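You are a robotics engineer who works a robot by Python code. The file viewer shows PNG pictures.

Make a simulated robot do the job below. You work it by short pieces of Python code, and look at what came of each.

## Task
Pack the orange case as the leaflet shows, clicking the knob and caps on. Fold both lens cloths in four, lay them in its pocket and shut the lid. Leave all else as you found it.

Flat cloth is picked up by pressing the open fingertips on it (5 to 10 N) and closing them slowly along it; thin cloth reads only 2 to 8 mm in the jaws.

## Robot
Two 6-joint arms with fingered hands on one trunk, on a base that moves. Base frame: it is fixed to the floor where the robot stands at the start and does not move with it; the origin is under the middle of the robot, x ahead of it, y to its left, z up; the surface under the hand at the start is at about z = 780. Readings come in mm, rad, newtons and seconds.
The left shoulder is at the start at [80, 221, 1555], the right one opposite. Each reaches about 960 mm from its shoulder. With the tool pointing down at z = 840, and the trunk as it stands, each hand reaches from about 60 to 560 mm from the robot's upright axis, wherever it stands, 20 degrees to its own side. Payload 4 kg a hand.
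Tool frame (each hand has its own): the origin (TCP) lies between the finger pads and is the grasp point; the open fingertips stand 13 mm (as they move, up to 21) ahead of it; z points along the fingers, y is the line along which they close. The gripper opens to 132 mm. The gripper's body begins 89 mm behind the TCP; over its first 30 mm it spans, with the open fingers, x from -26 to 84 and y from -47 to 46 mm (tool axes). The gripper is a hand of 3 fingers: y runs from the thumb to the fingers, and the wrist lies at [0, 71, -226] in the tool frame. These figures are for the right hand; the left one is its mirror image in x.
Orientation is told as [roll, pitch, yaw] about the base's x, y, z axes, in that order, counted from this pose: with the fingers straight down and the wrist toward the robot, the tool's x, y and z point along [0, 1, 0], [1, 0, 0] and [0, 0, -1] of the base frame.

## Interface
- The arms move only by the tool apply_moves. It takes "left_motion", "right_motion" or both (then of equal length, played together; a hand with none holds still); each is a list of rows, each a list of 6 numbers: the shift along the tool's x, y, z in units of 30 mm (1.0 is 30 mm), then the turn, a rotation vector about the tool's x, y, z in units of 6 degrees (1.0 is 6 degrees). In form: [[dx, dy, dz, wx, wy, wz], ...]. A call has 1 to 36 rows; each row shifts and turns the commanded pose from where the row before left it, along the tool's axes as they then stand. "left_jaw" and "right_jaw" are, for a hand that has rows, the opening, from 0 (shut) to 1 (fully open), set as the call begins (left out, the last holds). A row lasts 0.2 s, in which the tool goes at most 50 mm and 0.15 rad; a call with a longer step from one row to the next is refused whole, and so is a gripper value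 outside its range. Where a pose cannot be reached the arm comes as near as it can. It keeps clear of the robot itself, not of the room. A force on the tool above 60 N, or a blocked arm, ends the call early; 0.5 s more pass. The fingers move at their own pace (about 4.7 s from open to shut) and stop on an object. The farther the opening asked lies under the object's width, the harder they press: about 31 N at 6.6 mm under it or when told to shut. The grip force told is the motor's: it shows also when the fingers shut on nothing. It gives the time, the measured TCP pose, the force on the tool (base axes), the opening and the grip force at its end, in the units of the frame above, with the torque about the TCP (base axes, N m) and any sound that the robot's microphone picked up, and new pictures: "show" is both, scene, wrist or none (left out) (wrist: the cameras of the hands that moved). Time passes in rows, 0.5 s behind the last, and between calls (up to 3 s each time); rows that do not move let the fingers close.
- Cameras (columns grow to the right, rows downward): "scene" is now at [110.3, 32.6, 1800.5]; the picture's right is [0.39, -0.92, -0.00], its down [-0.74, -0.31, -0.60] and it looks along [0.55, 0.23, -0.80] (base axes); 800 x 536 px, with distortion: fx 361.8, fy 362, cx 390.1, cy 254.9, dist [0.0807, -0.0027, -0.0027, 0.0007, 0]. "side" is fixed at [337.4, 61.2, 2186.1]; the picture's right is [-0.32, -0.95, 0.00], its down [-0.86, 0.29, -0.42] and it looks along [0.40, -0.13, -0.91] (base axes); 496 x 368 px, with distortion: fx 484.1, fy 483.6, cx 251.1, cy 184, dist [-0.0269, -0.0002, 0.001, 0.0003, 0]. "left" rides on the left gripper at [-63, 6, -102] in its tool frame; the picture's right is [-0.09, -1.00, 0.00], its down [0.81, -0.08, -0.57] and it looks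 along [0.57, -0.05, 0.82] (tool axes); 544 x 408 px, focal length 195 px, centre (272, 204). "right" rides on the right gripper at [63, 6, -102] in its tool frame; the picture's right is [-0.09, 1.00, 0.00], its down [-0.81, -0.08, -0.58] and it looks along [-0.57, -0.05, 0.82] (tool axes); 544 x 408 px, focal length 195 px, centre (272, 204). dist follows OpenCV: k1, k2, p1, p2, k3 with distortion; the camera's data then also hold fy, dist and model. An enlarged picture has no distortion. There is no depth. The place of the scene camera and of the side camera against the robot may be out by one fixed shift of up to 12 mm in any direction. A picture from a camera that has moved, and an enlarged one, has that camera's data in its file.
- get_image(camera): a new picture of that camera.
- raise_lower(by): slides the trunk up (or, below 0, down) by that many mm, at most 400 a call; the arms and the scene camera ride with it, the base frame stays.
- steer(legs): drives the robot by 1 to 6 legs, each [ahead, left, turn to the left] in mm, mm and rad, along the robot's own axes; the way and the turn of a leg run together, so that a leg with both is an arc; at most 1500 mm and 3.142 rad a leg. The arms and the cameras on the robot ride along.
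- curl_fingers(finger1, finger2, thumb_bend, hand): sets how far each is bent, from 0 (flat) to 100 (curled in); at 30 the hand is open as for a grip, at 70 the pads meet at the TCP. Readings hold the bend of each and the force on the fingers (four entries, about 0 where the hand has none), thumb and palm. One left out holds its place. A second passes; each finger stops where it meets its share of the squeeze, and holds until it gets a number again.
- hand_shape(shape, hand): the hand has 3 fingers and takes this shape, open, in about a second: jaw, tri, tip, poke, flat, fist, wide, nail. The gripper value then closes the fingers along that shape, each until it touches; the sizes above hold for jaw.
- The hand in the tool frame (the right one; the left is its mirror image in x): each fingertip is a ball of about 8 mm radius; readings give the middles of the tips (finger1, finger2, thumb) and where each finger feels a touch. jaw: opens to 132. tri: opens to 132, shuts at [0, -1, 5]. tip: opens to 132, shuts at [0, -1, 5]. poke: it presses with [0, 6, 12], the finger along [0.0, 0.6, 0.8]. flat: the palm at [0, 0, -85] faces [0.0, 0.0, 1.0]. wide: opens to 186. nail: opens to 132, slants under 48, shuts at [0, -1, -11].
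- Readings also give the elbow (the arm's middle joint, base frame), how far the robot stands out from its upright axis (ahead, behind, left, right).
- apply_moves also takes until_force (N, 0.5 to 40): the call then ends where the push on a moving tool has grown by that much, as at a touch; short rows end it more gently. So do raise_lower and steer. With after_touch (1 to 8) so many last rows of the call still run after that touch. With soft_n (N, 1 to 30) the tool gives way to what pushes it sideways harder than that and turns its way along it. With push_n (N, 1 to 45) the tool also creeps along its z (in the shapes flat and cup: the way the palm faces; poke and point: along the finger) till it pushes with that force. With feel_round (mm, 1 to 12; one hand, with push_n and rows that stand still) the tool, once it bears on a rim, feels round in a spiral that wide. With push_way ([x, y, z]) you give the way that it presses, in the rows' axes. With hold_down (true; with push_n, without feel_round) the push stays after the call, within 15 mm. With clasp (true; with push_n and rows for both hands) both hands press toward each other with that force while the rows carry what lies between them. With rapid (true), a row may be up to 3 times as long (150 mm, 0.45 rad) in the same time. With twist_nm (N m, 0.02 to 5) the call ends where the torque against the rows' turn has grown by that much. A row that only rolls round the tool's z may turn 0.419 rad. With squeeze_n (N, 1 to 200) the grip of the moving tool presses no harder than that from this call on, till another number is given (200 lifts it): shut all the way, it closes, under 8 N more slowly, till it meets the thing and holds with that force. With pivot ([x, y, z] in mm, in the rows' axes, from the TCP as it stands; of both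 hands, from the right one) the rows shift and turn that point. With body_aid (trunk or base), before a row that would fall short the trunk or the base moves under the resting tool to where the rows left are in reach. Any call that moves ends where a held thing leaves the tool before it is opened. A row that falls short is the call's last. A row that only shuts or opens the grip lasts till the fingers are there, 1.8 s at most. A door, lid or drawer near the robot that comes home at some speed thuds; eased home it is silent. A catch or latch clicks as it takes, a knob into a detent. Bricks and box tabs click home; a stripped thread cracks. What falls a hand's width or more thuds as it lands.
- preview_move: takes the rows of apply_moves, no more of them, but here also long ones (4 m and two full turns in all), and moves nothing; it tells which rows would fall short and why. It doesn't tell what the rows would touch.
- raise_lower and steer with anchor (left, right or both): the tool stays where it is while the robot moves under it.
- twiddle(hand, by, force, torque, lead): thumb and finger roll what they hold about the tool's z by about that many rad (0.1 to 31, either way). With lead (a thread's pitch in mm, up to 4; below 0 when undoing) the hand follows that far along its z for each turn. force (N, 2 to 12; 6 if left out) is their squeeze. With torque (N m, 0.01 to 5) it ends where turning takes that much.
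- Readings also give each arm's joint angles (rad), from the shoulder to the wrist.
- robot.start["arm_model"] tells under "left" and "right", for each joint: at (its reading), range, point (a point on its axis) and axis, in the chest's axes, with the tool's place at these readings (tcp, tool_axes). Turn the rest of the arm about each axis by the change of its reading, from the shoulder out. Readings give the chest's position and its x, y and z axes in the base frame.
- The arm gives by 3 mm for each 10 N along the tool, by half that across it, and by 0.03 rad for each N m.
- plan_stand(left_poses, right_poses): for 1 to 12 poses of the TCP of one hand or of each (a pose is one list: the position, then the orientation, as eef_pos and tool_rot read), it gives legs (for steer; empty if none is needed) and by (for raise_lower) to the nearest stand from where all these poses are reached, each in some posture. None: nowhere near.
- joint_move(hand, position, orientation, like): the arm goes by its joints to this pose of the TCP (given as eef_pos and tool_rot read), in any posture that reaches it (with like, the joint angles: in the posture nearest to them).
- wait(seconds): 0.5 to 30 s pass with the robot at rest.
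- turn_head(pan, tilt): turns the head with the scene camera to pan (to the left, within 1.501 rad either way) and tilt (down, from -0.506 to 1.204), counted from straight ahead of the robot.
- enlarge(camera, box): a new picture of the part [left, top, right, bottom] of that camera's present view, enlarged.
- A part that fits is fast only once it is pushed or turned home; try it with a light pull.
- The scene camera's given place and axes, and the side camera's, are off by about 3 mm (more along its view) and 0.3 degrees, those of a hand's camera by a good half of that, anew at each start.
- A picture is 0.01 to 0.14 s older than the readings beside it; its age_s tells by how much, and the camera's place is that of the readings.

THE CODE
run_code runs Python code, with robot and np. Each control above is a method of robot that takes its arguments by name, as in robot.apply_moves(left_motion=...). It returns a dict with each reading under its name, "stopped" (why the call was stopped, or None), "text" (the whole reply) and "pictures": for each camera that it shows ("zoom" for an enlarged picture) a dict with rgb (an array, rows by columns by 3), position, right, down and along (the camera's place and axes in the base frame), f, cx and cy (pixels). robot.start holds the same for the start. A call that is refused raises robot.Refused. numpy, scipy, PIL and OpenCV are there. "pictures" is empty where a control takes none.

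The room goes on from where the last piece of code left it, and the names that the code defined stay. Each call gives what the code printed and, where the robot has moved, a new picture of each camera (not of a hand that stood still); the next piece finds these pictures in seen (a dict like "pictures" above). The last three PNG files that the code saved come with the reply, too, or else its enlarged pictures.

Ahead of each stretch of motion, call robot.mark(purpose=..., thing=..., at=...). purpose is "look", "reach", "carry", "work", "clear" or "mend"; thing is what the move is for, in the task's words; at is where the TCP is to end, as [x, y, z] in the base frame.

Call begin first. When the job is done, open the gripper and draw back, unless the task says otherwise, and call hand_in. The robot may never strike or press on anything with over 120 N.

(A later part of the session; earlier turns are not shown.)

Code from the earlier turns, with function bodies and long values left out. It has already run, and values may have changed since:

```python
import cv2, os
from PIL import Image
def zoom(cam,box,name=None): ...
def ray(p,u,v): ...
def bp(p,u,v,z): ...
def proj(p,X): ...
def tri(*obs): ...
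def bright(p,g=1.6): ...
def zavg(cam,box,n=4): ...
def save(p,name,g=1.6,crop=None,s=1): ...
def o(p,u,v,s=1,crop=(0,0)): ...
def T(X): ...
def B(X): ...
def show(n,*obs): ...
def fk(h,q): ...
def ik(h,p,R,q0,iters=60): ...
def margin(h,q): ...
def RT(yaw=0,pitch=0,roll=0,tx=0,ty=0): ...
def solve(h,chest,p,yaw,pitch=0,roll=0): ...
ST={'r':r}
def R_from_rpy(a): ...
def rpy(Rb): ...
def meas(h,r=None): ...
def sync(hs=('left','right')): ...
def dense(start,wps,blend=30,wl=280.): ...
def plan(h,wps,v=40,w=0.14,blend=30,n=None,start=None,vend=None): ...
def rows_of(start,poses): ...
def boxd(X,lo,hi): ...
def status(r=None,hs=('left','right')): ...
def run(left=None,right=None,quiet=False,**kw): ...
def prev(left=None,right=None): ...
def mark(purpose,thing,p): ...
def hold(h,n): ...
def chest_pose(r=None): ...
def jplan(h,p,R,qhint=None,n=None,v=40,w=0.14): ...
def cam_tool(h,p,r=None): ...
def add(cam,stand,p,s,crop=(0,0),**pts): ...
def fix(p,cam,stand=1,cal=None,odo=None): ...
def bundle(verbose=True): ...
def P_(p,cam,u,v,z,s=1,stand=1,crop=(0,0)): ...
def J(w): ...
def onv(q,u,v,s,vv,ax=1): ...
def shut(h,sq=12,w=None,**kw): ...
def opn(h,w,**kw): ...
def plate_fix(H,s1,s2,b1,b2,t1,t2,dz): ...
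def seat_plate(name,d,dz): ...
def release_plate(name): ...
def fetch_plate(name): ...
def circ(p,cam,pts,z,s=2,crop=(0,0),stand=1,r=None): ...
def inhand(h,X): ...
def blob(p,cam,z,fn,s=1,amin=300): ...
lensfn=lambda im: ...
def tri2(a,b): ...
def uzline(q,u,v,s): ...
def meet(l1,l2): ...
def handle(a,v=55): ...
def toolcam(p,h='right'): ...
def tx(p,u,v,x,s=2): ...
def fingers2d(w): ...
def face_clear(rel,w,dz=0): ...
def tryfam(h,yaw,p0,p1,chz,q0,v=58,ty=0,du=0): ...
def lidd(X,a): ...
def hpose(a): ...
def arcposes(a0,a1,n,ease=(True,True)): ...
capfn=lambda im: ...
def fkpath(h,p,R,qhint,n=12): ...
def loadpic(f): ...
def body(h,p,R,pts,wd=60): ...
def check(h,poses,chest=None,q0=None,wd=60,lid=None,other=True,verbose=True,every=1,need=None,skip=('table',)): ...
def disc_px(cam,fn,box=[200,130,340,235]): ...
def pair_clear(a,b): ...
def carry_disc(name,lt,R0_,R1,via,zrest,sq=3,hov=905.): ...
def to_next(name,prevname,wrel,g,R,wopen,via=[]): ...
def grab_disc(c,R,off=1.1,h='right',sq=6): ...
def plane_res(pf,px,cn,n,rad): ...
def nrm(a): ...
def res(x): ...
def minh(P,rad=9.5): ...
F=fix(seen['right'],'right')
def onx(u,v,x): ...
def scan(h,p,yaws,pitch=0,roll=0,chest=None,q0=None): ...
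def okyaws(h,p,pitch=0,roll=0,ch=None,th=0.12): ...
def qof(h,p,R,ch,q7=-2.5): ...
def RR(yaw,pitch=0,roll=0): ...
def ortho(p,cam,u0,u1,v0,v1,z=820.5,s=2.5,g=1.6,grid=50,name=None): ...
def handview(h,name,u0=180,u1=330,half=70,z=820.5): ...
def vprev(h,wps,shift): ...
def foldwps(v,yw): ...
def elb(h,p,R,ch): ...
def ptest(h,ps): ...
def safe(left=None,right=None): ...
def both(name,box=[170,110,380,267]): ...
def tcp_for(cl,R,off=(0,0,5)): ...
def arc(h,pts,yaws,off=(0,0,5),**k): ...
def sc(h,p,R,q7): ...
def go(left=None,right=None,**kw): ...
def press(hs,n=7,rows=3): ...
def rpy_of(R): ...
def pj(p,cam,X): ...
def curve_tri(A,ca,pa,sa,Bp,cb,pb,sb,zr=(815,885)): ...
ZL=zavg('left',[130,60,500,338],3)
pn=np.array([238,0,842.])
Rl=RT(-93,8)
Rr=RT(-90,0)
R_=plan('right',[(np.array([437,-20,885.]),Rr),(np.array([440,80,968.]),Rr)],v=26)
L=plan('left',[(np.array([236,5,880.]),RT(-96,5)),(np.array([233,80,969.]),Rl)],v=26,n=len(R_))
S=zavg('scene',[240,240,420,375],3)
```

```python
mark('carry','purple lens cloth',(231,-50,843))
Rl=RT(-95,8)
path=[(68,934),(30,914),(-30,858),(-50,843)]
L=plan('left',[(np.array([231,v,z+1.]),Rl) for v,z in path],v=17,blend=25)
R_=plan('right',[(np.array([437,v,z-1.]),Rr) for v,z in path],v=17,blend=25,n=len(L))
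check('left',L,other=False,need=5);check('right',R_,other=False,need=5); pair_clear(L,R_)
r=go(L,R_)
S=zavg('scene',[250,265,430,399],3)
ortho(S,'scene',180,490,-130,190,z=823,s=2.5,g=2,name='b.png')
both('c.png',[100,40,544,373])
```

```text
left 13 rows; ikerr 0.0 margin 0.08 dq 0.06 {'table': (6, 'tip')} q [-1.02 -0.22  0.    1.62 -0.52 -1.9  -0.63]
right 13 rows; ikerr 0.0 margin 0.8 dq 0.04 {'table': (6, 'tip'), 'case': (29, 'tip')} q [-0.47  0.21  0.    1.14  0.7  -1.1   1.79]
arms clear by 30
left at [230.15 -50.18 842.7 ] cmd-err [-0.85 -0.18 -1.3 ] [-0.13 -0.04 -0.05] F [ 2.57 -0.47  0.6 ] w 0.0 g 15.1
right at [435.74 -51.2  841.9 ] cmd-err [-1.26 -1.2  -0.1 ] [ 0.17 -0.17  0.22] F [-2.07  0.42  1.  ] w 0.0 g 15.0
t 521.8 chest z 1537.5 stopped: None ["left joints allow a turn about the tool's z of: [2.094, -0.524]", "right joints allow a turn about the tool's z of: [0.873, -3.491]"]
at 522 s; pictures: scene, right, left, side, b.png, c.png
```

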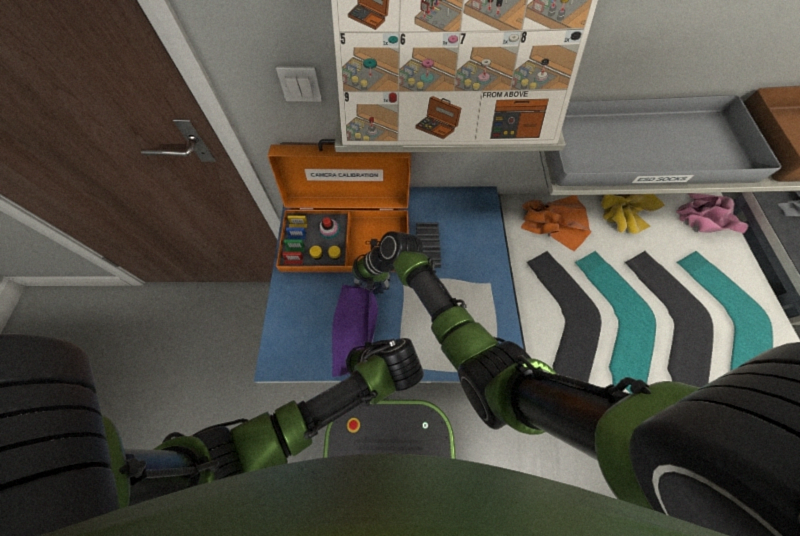

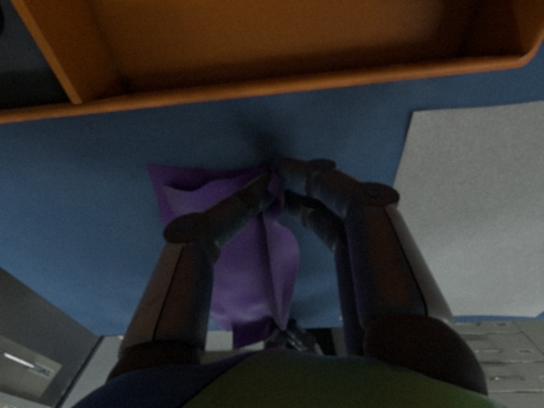

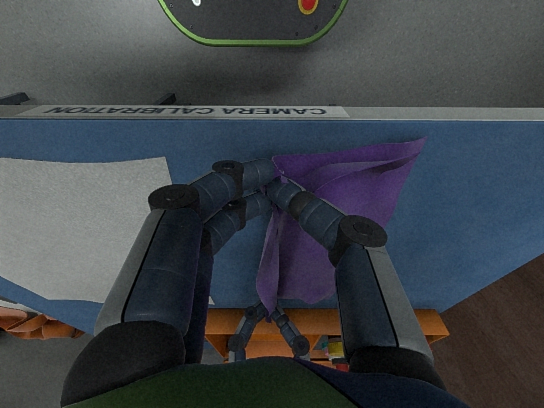

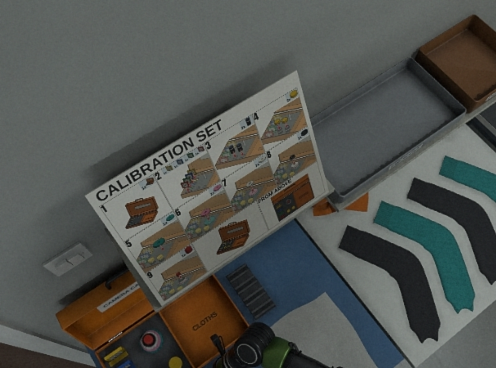

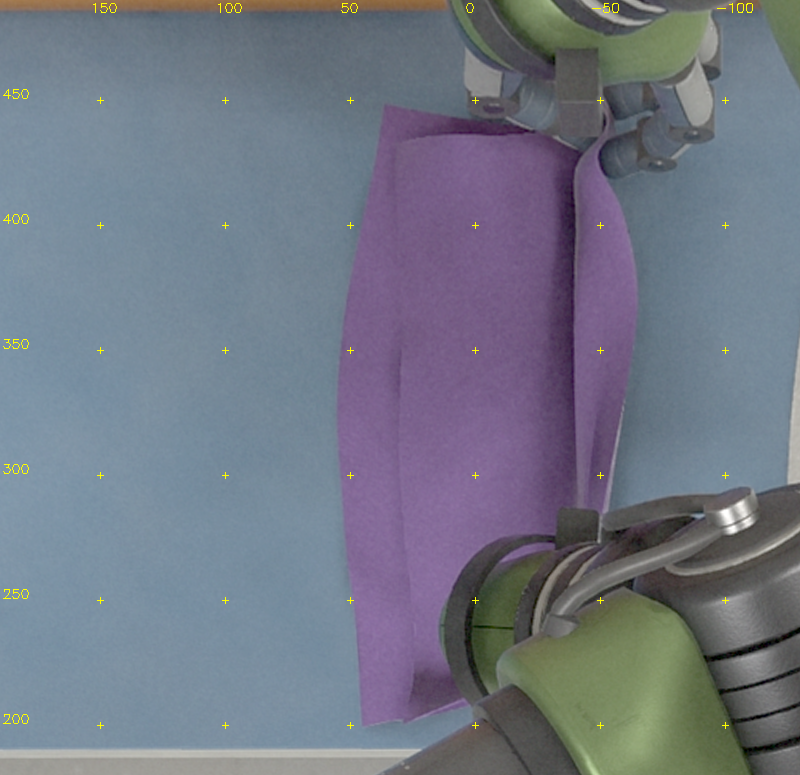

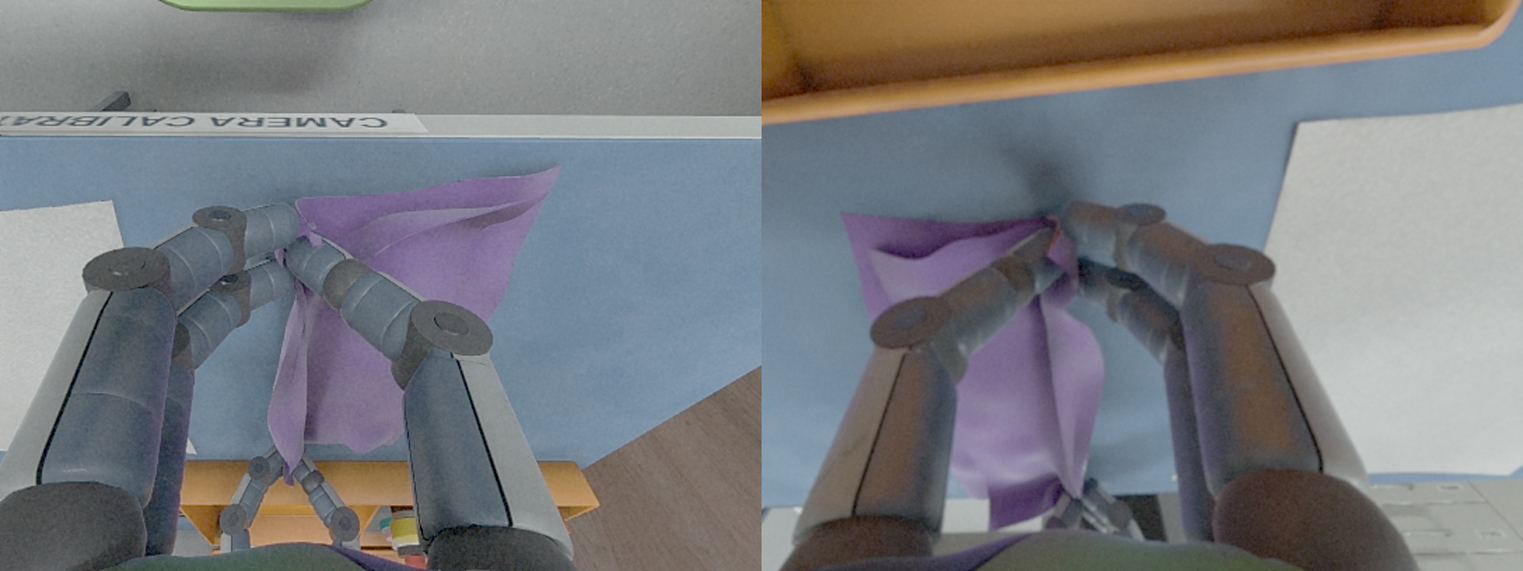

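```python
for yaw in (-90,-105,-120):
  for pit in (0,10,20,28):
    Rl=RT(yaw,pit)
    L=plan('left',[(np.array([228,-100,900.]),Rl),(np.array([226,-244,900.]),Rl),(np.array([226,-244,836.]),Rl)],v=45)
    print(yaw,pit,end=' '); check('left',L,other=False,every=2); print('   ',ptest('left',L))
R_=plan('right',[(np.array([440,-100,900.]),Rr),(np.array([445,-256,900.]),Rr),(np.array([445,-256,836.]),Rr),(np.array([440,-256,965.]),Rr)],v=45)
check('right',R_,other=False); print(ptest('right',R_))
for j in robot.start['arm_model']['left']['joints'] if 'joints' in robot.start['arm_model']['left'] else []: print(j['range'])
S=zavg('scene',[385,265,515,385],4); ortho(S,'scene',190,490,-400,-100,z=820,s=2.5,g=1.2,name='b.png')
```

```text
-90 0 left 8 rows; ikerr 0.0 margin -0.16 dq 0.32 {'table': (15, 'tip')} q [-1.18  0.3   0.    1.03 -0.27 -1.98 -0.42]
    hort: row 2, 3, 4, 5, 6 (row 2: joint 5 at its end (1 is at the shoulder); short by 29.0
-90 10 left 8 rows; ikerr 0.0 margin -0.13 dq 0.31 {'table': (13, 'tip')} q [-1.26  0.26  0.    1.08 -0.36 -1.97 -0.29]
    hort: row 2, 3, 4, 5, 6 (row 2: joint 5 at its end (1 is at the shoulder); short by 22.0
-90 20 left 8 rows; ikerr 0.0 margin -0.1 dq 0.31 {'table': (11, 'tip')} q [-1.34  0.24  0.    1.08 -0.45 -1.95 -0.14]
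    hort: row 2, 3, 4, 5, 6 (row 2: joint 5 at its end (1 is at the shoulder); short by 15.0
-90 28 left 9 rows; ikerr 0.0 margin -0.09 dq 0.31 {'table': (-4, 'tip')} q [-1.4   0.26  0.    0.97 -0.51 -1.89  0.01]
    hort: row 3, 4, 5, 6 (row 3: joint 5 at its end (1 is at the shoulder); short by 14.0 mm
-105 0 left 8 rows; ikerr 0.0 margin -0.08 dq 0.31 {'table': (15, 'tip')} q [-1.21  0.27  0.    1.08 -0.41 -1.92 -0.65]
    hort: row 2, 3, 4, 5, 6 (row 2: the arm would meet the other arm; short by 18.0 mm and 0
-105 10 left 8 rows; ikerr 0.0 margin -0.06 dq 0.31 {'table': (11, 'tip')} q [-1.29  0.24  0.    1.1  -0.51 -1.92 -0.51]
    hort: row 3, 4, 5, 6 (row 3: the arm would meet the other arm; short by 37.0 mm and 0.03
-105 20 left 8 rows; ikerr 0.0 margin -0.05 dq 0.32 {'table': (9, 'tip')} q [-1.37  0.23  0.    1.08 -0.6  -1.91 -0.37]
    hort: row 3, 4, 5, 6 (row 3: joint 5 at its end (1 is at the shoulder); short by 19.0 mm
-105 28 left 9 rows; ikerr 0.0 margin -0.05 dq 0.32 {'table': (-9, 'tip')} q [-1.44  0.26  0.    0.95 -0.66 -1.87 -0.2 ]
    hort: row 4, 5, 6 (row 4: joint 5 at its end (1 is at the shoulder); short by 29.0 mm an
-120 0 left 10 rows; ikerr 0.0 margin 0.03 dq 0.29 {'table': (14, 'tip')} q [-1.24  0.23  0.    1.13 -0.52 -1.83 -0.87]
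    hort: row 4, 5, 6, 7, 8 (row 4: the arm would meet the other arm; short by 14.0 mm and 0
-120 10 left 10 rows; ikerr 0.0 margin 0.04 dq 0.29 {'table': (9, 'tip')} q [-1.32  0.21  0.    1.14 -0.63 -1.84 -0.73]
    hort: row 5, 6, 7, 8 (row 5: the arm would meet the other arm; short by 27.0 mm and 0.0 
-120 20 left 10 rows; ikerr 0.0 margin 0.03 dq 0.31 {'table': (5, 'tip')} q [-1.41  0.2   0.    1.1  -0.74 -1.85 -0.58]
    hort: row 6, 7, 8 (row 6: the arm would meet the other arm; short by 40.0 mm and 0.0 rad
-120 28 left 10 rows; ikerr 0.0 margin 0.02 dq 0.34 {'table': (3, 'tip')} q [-1.47  0.22  0.    1.03 -0.82 -1.87 -0.45]
    ok
right 11 rows; ikerr 0.0 margin 0.28 dq 0.16 {'table': (17, 'tip'), 'case': (28, 'tip')} q [ 0.02  0.04  0.    1.72  0.71 -1.72  1.68]
ok
at 522 s; pictures: scene, side, b.png
```

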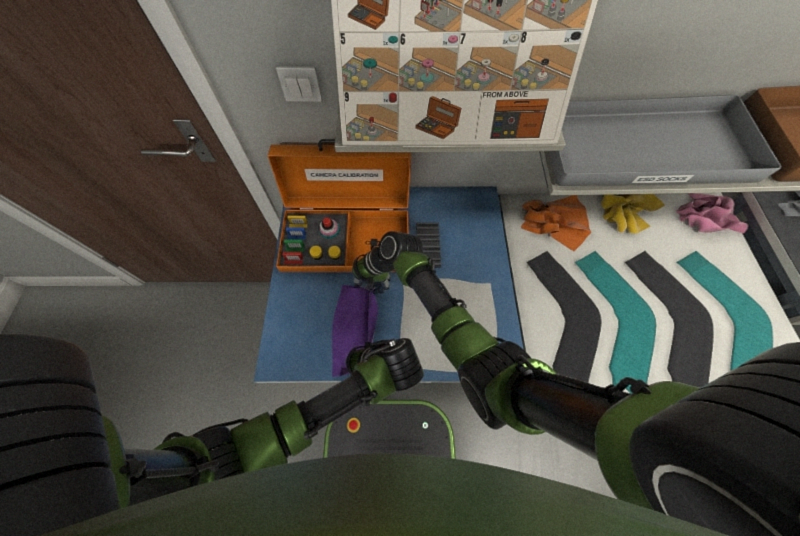

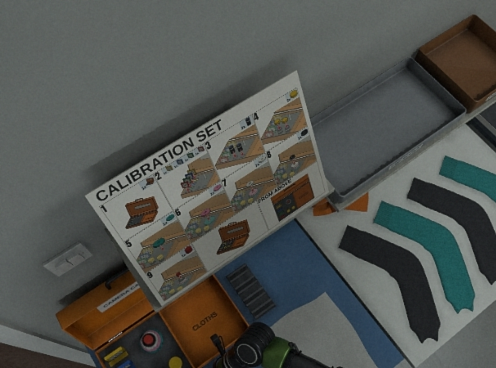

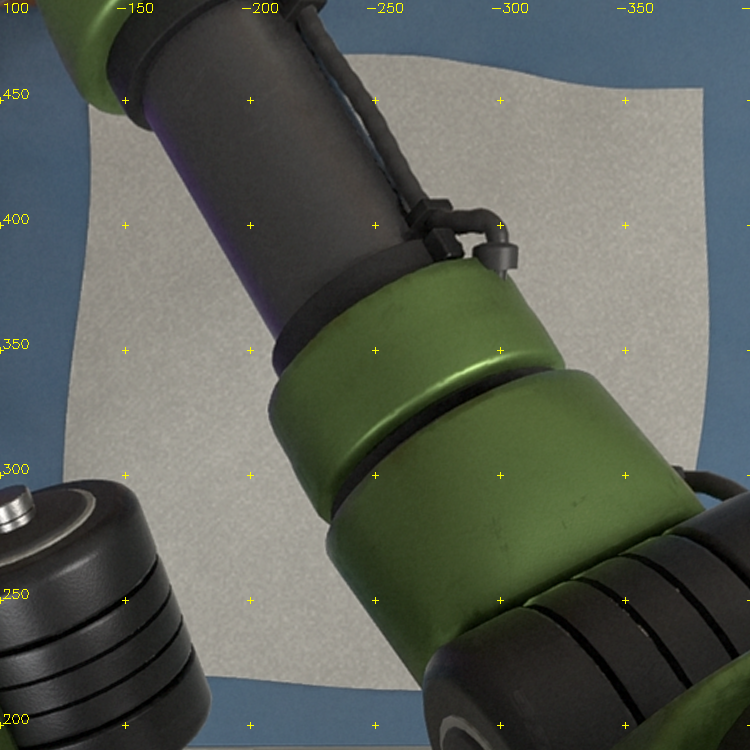

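```python
mark('clear','purple lens cloth',(231,-82,895))
Rl=RT(-95,8); Rr=RT(-90,0)
def rel(u,R,z0): return [(np.array([u,-50-3.2*k,z0]),R) for k in range(1,6)]
L=rel(231,Rl,843.); R_=rel(437,Rr,842.)
L+=plan('left',[(np.array([231,-80,852.]),RT(-99,9)),(np.array([231,-82,895.]),RT(-104,12))],v=16,blend=12,start=L[-1])
R_+=plan('right',[(np.array([437,-80,851.]),Rr),(np.array([440,-86,895.]),Rr)],v=16,blend=12,start=R_[-1],n=len(L)-5)
check('left',L,other=False,need=5);check('right',R_,other=False,need=5); pair_clear(L,R_)
safe(L,R_); r=run(L,R_,left_jaw=J(38),right_jaw=J(38))
S=zavg('scene',[250,265,430,399],3)
ortho(S,'scene',180,490,-130,190,z=823,s=2.5,g=2,name='b.png')
both('c.png',[100,40,544,373])
F=zavg('scene',[380,340,800,536],2); save(F,'a.png',2.2)
```

```text
left 11 rows; ikerr 0.0 margin 0.01 dq 0.05 {'table': (5, 'tip')} q [-1.15 -0.21  0.    1.74 -0.64 -1.99 -0.73]
Traceback (most recent call last):
  File "code213", line 7, in <module>
    check('left',L,other=False,need=5);check('right',R_,other=False,need=5); pair_clear(L,R_)
    ~~~~~^^^^^^^^^^^^^^^^^^^^^^^^^^^^^
  File "code71", line 18, in check
    if need is not None: assert ee<0.01 and mm>0.02 and all(v[0]>=need for k,v in best.items() if k not in skip),'clearance'
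                                ^^^^^^^^^^^^^^^^^^^^^^^^^^^^^^^^^^^^^^^^^^^^^^^^^^^^^^^^^^^^^^^^^^^^^^^^^^^^^^^^
AssertionError: clearance
at 522 s; pictures: none, as the robot has not moved
```

```python
L=rel(231,Rl,843.); R_=rel(437,Rr,842.)
L+=plan('left',[(np.array([231,-80,852.]),RT(-99,9)),(np.array([231,-78,892.]),RT(-106,12,-5))],v=16,blend=12,start=L[-1])
R_+=plan('right',[(np.array([437,-80,851.]),Rr),(np.array([442,-86,892.]),Rr)],v=16,blend=12,start=R_[-1],n=len(L)-5)
check('left',L,other=False,need=5);check('right',R_,other=False,need=5); pair_clear(L,R_)
safe(L,R_); r=run(L,R_,left_jaw=J(38),right_jaw=J(38))
S=zavg('scene',[250,265,430,399],3)
ortho(S,'scene',180,490,-130,190,z=823,s=2.5,g=2,name='b.png')
both('c.png',[100,40,544,373])
F=zavg('scene',[380,340,800,536],2); save(F,'a.png',2.2)
```

```text
left 11 rows; ikerr 0.0 margin 0.09 dq 0.06 {'table': (5, 'tip')} q [-1.12 -0.27  0.    1.8  -0.61 -1.88 -0.75]
right 11 rows; ikerr 0.0 margin 0.72 dq 0.05 {'table': (6, 'tip'), 'case': (27, 'tip')} q [-0.39  0.14  0.    1.38  0.67 -1.29  1.85]
arms clear by 24
left at [229.69 -77.84 890.4 ] cmd-err [-1.31  0.16 -1.6 ] [-0.03 -0.21 -0.22] F [ 1.08 -0.22 -1.4 ] w 40.0 g 0.2
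right at [441.29 -87.27 891.6 ] cmd-err [-0.71 -1.27 -0.4 ] [ 0.11 -0.17  0.22] F [ 0.41 -0.02 -0.1 ] w 39.2 g 0.0
t 525.0 chest z 1537.5 stopped: None ["left joints allow a turn about the tool's z of: [1.92, -0.349]", "right joints allow a turn about the tool's z of: [0.873, -1.396]"]
at 525 s; pictures: scene, right, left, side, b.png, c.png, a.png
```

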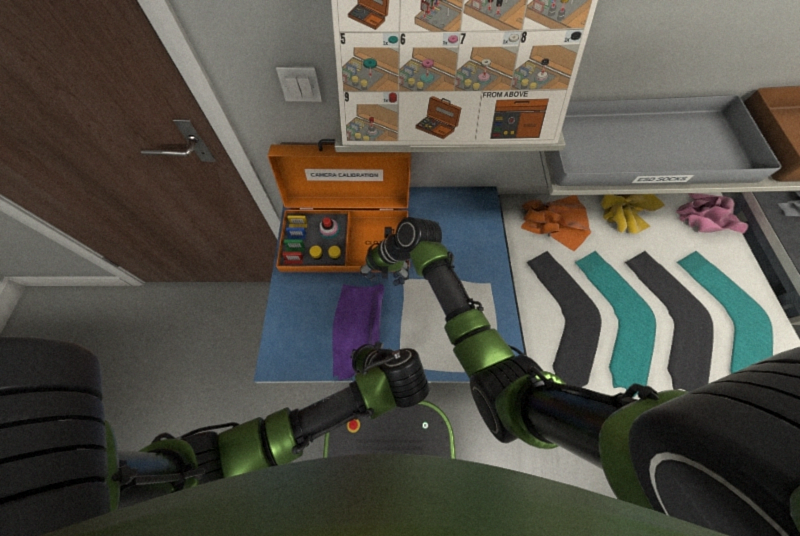

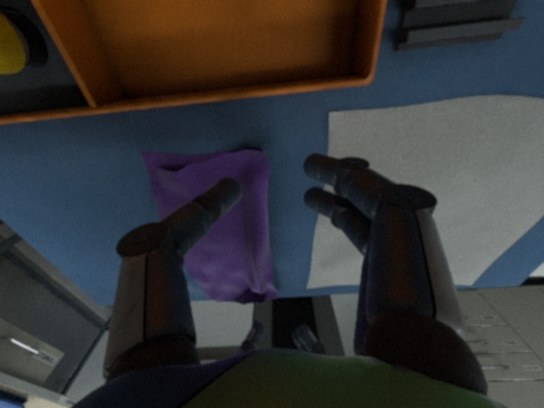

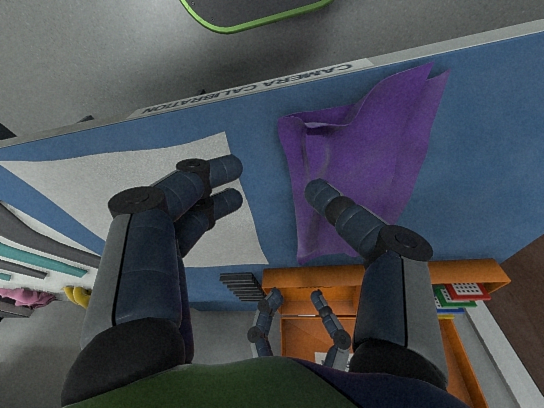

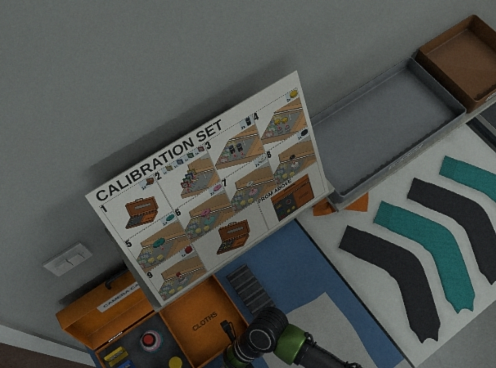

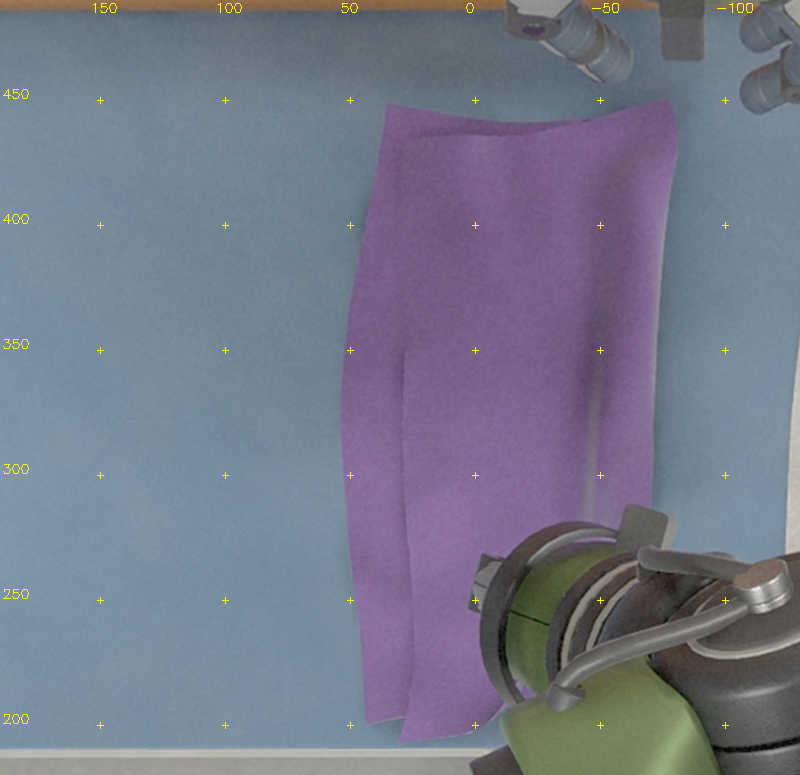

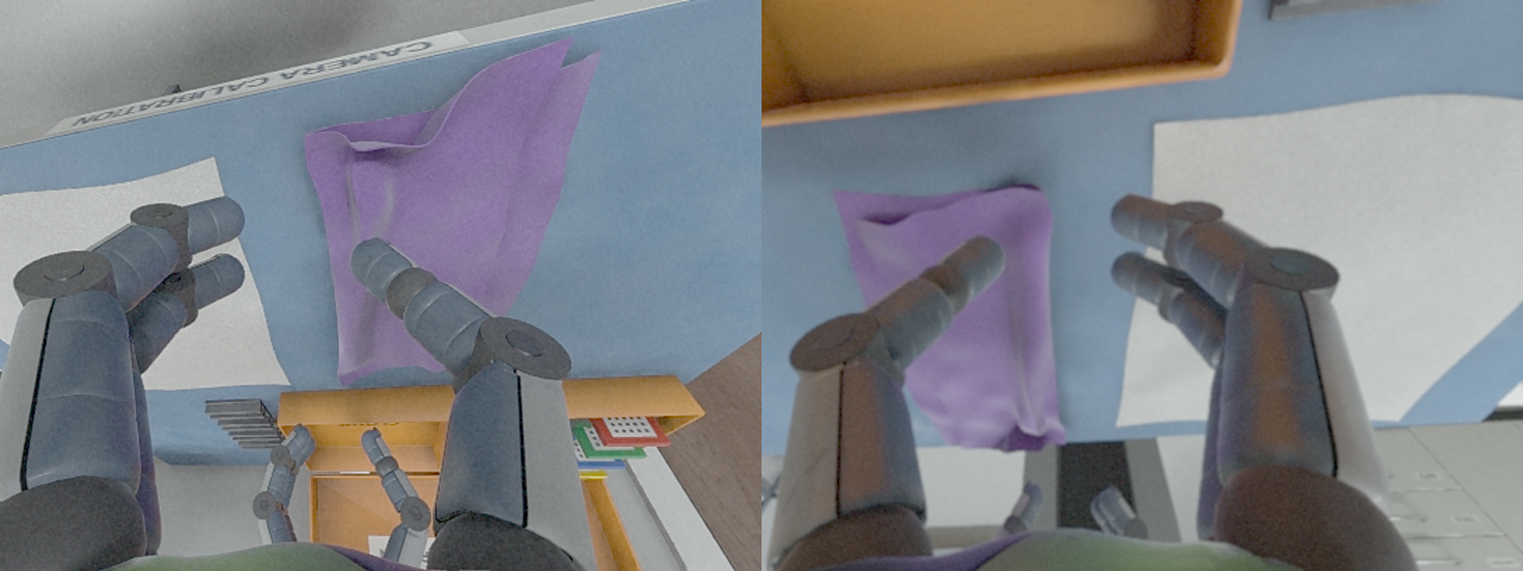

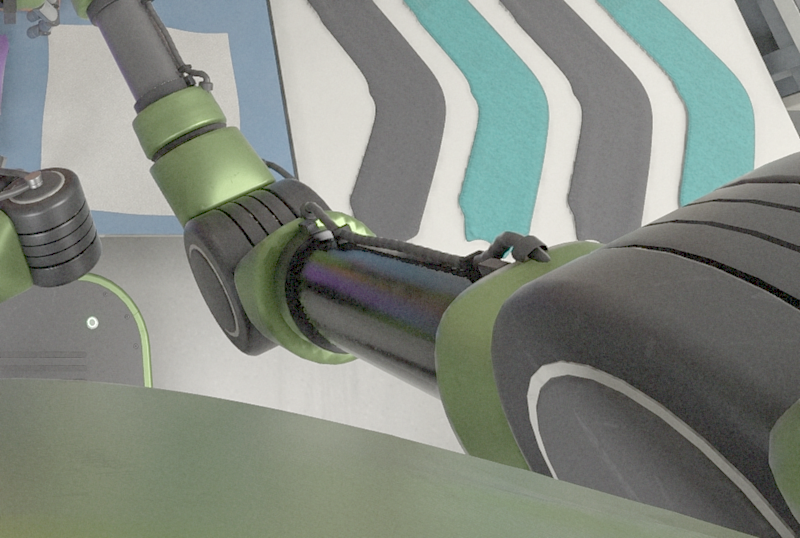

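```python
PL=robot.get_image(camera='left')['pictures']['left']; PS=robot.get_image(camera='scene')['pictures']['scene']
ZL=zavg('left',[0,0,340,160],3); Image.fromarray(cv2.resize(bright(ZL,2.6),None,fx=2,fy=2,interpolation=cv2.INTER_CUBIC)).save('a.png')
for z in (200,300): print(z,'base front',P_(PS,'scene',390,402,z),P_(PL,'left',230,32,z),'right side',P_(PS,'scene',454,450,z))
for x,y in ((90,116),(2,127),(208,93)): print('foot',P_(PL,'left',x,y,30))
ZR=zavg('right',[300,250,544,408],3); Image.fromarray(cv2.resize(bright(ZR,2.6),None,fx=2,fy=2,interpolation=cv2.INTER_CUBIC)).save('b.png')
print([l for l in r['text'].split('\n') if l.startswith(('stands','robot x','chest'))])
```

```text
200 base front [197.5  -98.66 200.  ] [ 204.13 -234.19  200.  ] right side [  35.84 -339.67  200.  ]
300 base front [188.79 -98.74 300.  ] [ 196.9 -211.3  300. ] right side [  37.42 -324.42  300.  ]
foot [  378.51 -1086.47    30.  ]
foot [  337.42 -1628.      30.  ]
foot [ 393.23 -446.02   30.  ]
['robot x, y, heading: [-4.4, -103.4, 0.3]', 'stands out: [560.0, 290.0, 350.0, 310.0]', 'chest position: [-1.8, -104.3, 1537.5]', 'chest axes: [[0.9558, 0.2939, -0.0014], [-0.2939, 0.9558, -0.0001], [0.0013, 0.0005, 1.0]]']
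at 525 s; pictures: a.png, b.png
```

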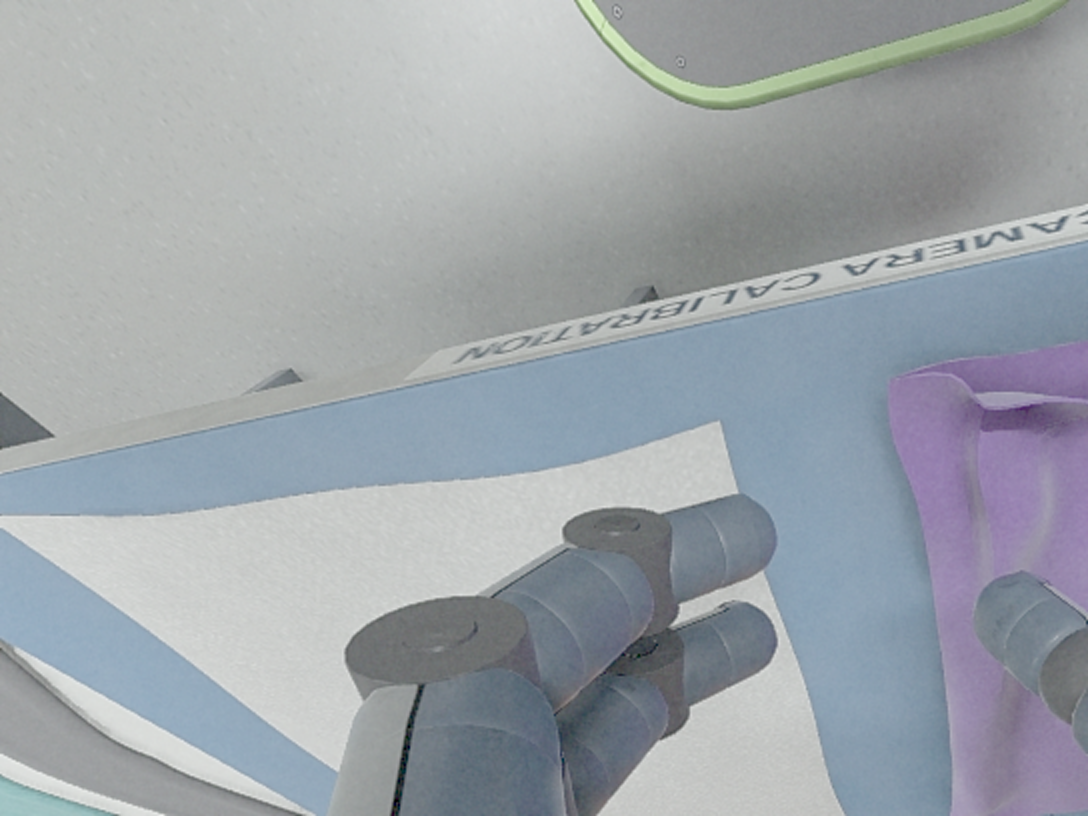

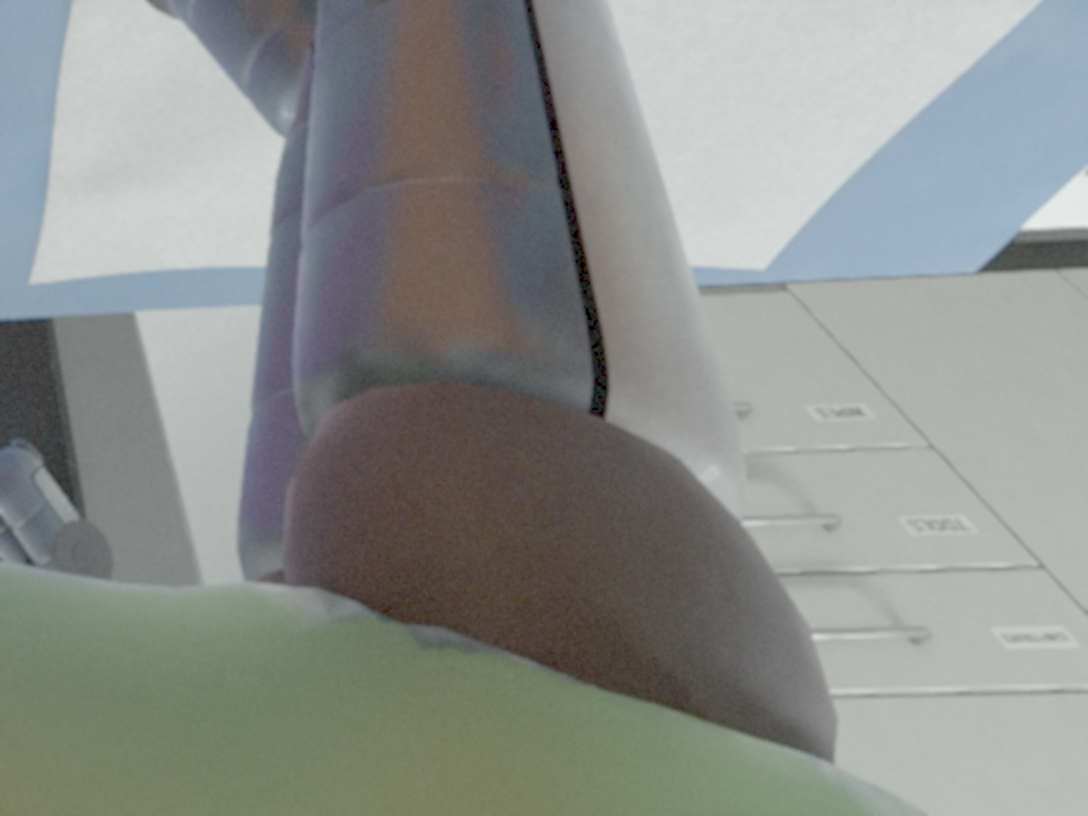

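```python
mark('reach','white lens cloth',(231,-300,890))
r=robot.steer(legs=[[0,-220,0]]); ST['r']=r; sync(); status()
print([l for l in r['text'].split('\n') if l.startswith(('stands','robot x','chest'))], chest_pose()[0])
S=zavg('scene',[250,200,480,390],4); save(S,'a.png',1.2)
ortho(S,'scene',180,700,-450,80,z=820,s=1.6,g=1.2,name='b.png')
ZL=zavg('left',[60,20,544,383],3); ortho(ZL,'left',180,380,-400,-100,z=820,s=3,g=1.3,grid=20,name='c.png')
```

```text
left at [ 230.36 -294.39  890.2 ] cmd-err [0. 0. 0.] [0. 0. 0.] F [ 0.93 -0.39  0.2 ] w 40.0 g 0.0
right at [ 441.95 -303.5   891.  ] cmd-err [0. 0. 0.] [0. 0. 0.] F [-0.1   0.03  0.  ] w 39.2 g 0.1
t 527.2 chest z 1537.5 stopped: None []
['robot x, y, heading: [57.8, -307.2, 0.296]', 'stands out: [560.0, 290.0, 350.0, 320.0]', 'chest position: [61.7, -311.2, 1537.5]', 'chest axes: [[0.9566, 0.2914, -0.0014], [-0.2914, 0.9566, 0.0014], [0.0018, -0.0009, 1.0]]'] [ -31.44 -315.7  1537.5 ]
at 527 s; pictures: scene, right, left, side, a.png, b.png, c.png
```

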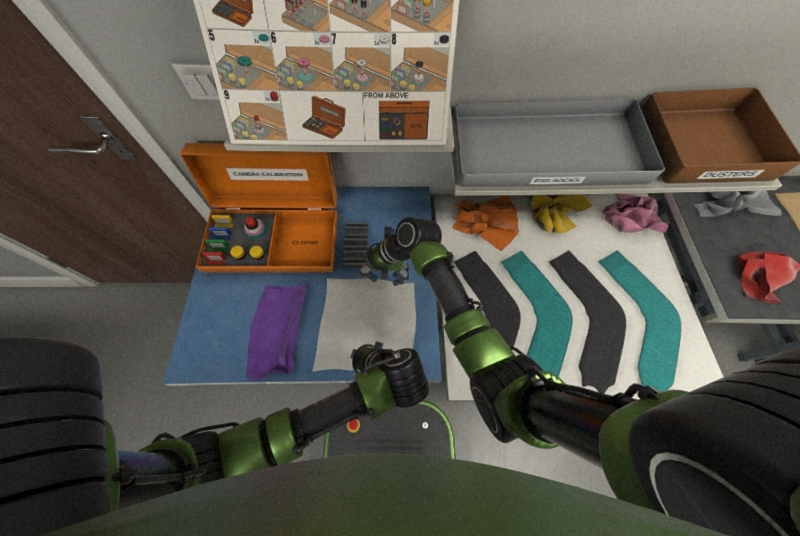

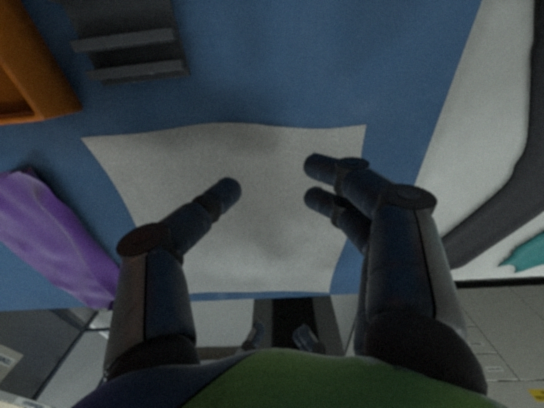

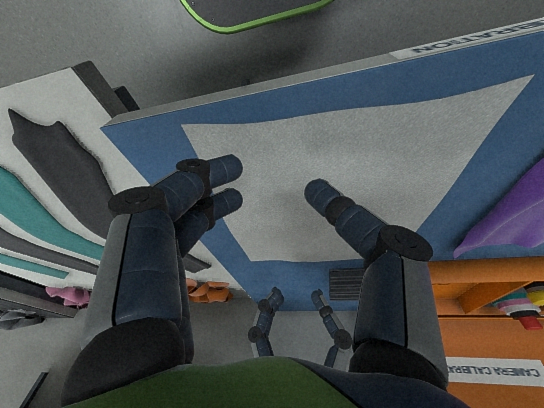

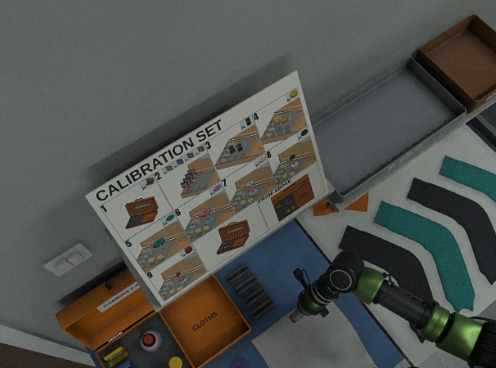

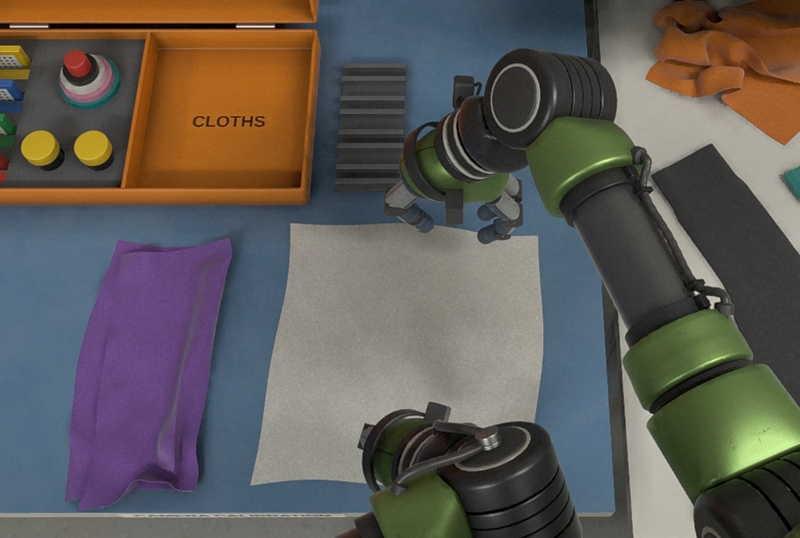

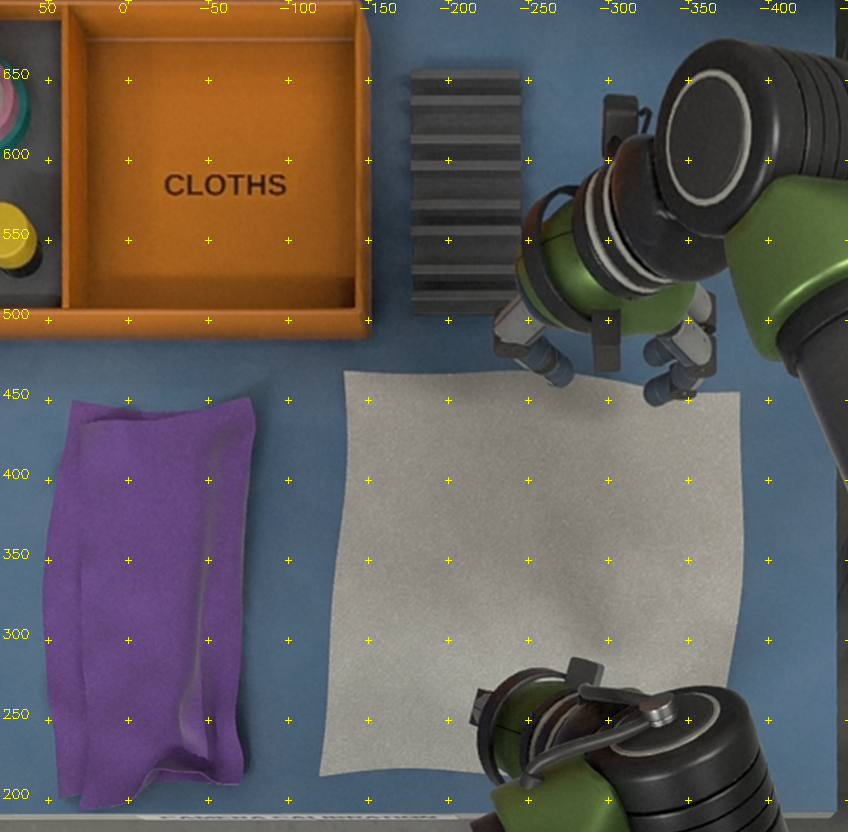

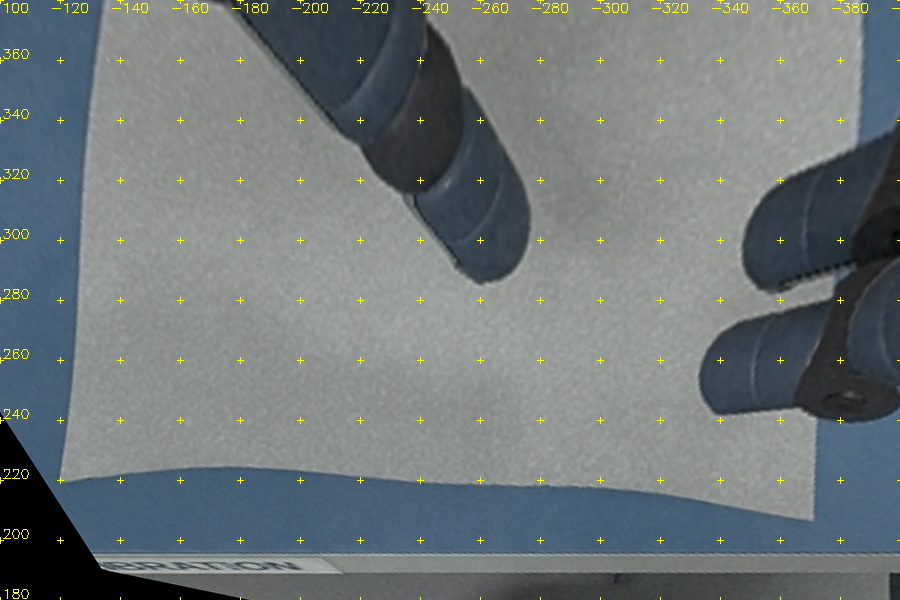

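```python
Rl=RT(-94,4); Rr=RT(-93,0)
pl=np.array([238,-242.5,840.5]); pr=np.array([450,-256,839.5])
mark('reach','white lens cloth',pl)
L=plan('left',[(pl+[-1,-6,26],Rl),(pl,Rl)],v=22,blend=18); R_=plan('right',[(pr+[-1,-6,26],Rr),(pr,Rr)],v=22,blend=18,n=len(L))
check('left',L,other=False,need=5);check('right',R_,other=False,need=5); pair_clear(L,R_)
r=go(L,R_)
press(['left','right'],6.5)
a=handview('left',None); b=handview('right',None); Image.fromarray(np.hstack([a,b])).save('a.png')
r=run(hold('left',10),hold('right',10),left_jaw=0.0,right_jaw=0.0,squeeze_n=15,push_n=6.5)
both('c.png',[100,40,444,298])
```

```text
left 6 rows; ikerr 0.0 margin 0.07 dq 0.07 {'table': (4, 'tip')} q [-0.9  -0.24  0.    1.63 -0.52 -1.87 -0.75]
right 6 rows; ikerr 0.0 margin 0.75 dq 0.07 {'table': (4, 'tip')} q [-0.48  0.25  0.    1.07  0.69 -1.05  1.83]
arms clear by 28
left at [ 238.3 -241.1  840.4] cmd-err [ 0.3  1.4 -0.1] [-0.28 -0.06 -0.03] F [-0.11 -0.7  -0.7 ] w 40.0 g 0.0
right at [ 450.12 -254.25  839.1 ] cmd-err [ 0.12  1.75 -0.4 ] [-0.11  0.12  0.18] F [-0.35  0.21  0.8 ] w 39.2 g 0.1
t 528.9 chest z 1537.5 stopped: None ["left joints allow a turn about the tool's z of: [2.094, -0.349]", "right joints allow a turn about the tool's z of: [0.698, -1.396]"]
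left at [ 237.94 -241.93  835.5 ] cmd-err [0. 0. 0.] [0. 0. 0.] F [-0.51 -0.99  7.4 ] w 39.6 g 0.1
right at [ 449.83 -253.85  834.7 ] cmd-err [0. 0. 0.] [0. 0. 0.] F [-1.14  0.03  6.6 ] w 39.2 g 0.0
t 530.8 chest z 1537.6 stopped: None ["left joints allow a turn about the tool's z of: [1.92, -0.524]", "right joints allow a turn about the tool's z of: [0.698, -1.396]"]
left at [ 237.9  -241.71  833.2 ] cmd-err [-0.04  0.22 -2.3 ] [ 0.33 -0.25 -0.  ] F [-1.41 -0.51  6.7 ] w 0.0 g 15.2
right at [ 450.36 -253.8   834.7 ] cmd-err [0.54 0.05 0.  ] [0.01 0.11 0.06] F [-0.86 -2.14  7.2 ] w 0.0 g 14.5
t 536.2 chest z 1537.6 stopped: None ["left joints allow a turn about the tool's z of: [1.92, -0.698]", "right joints allow a turn about the tool's z of: [0.698, -1.222]"]
at 536 s; pictures: scene, right, left, side, a.png, c.png
```

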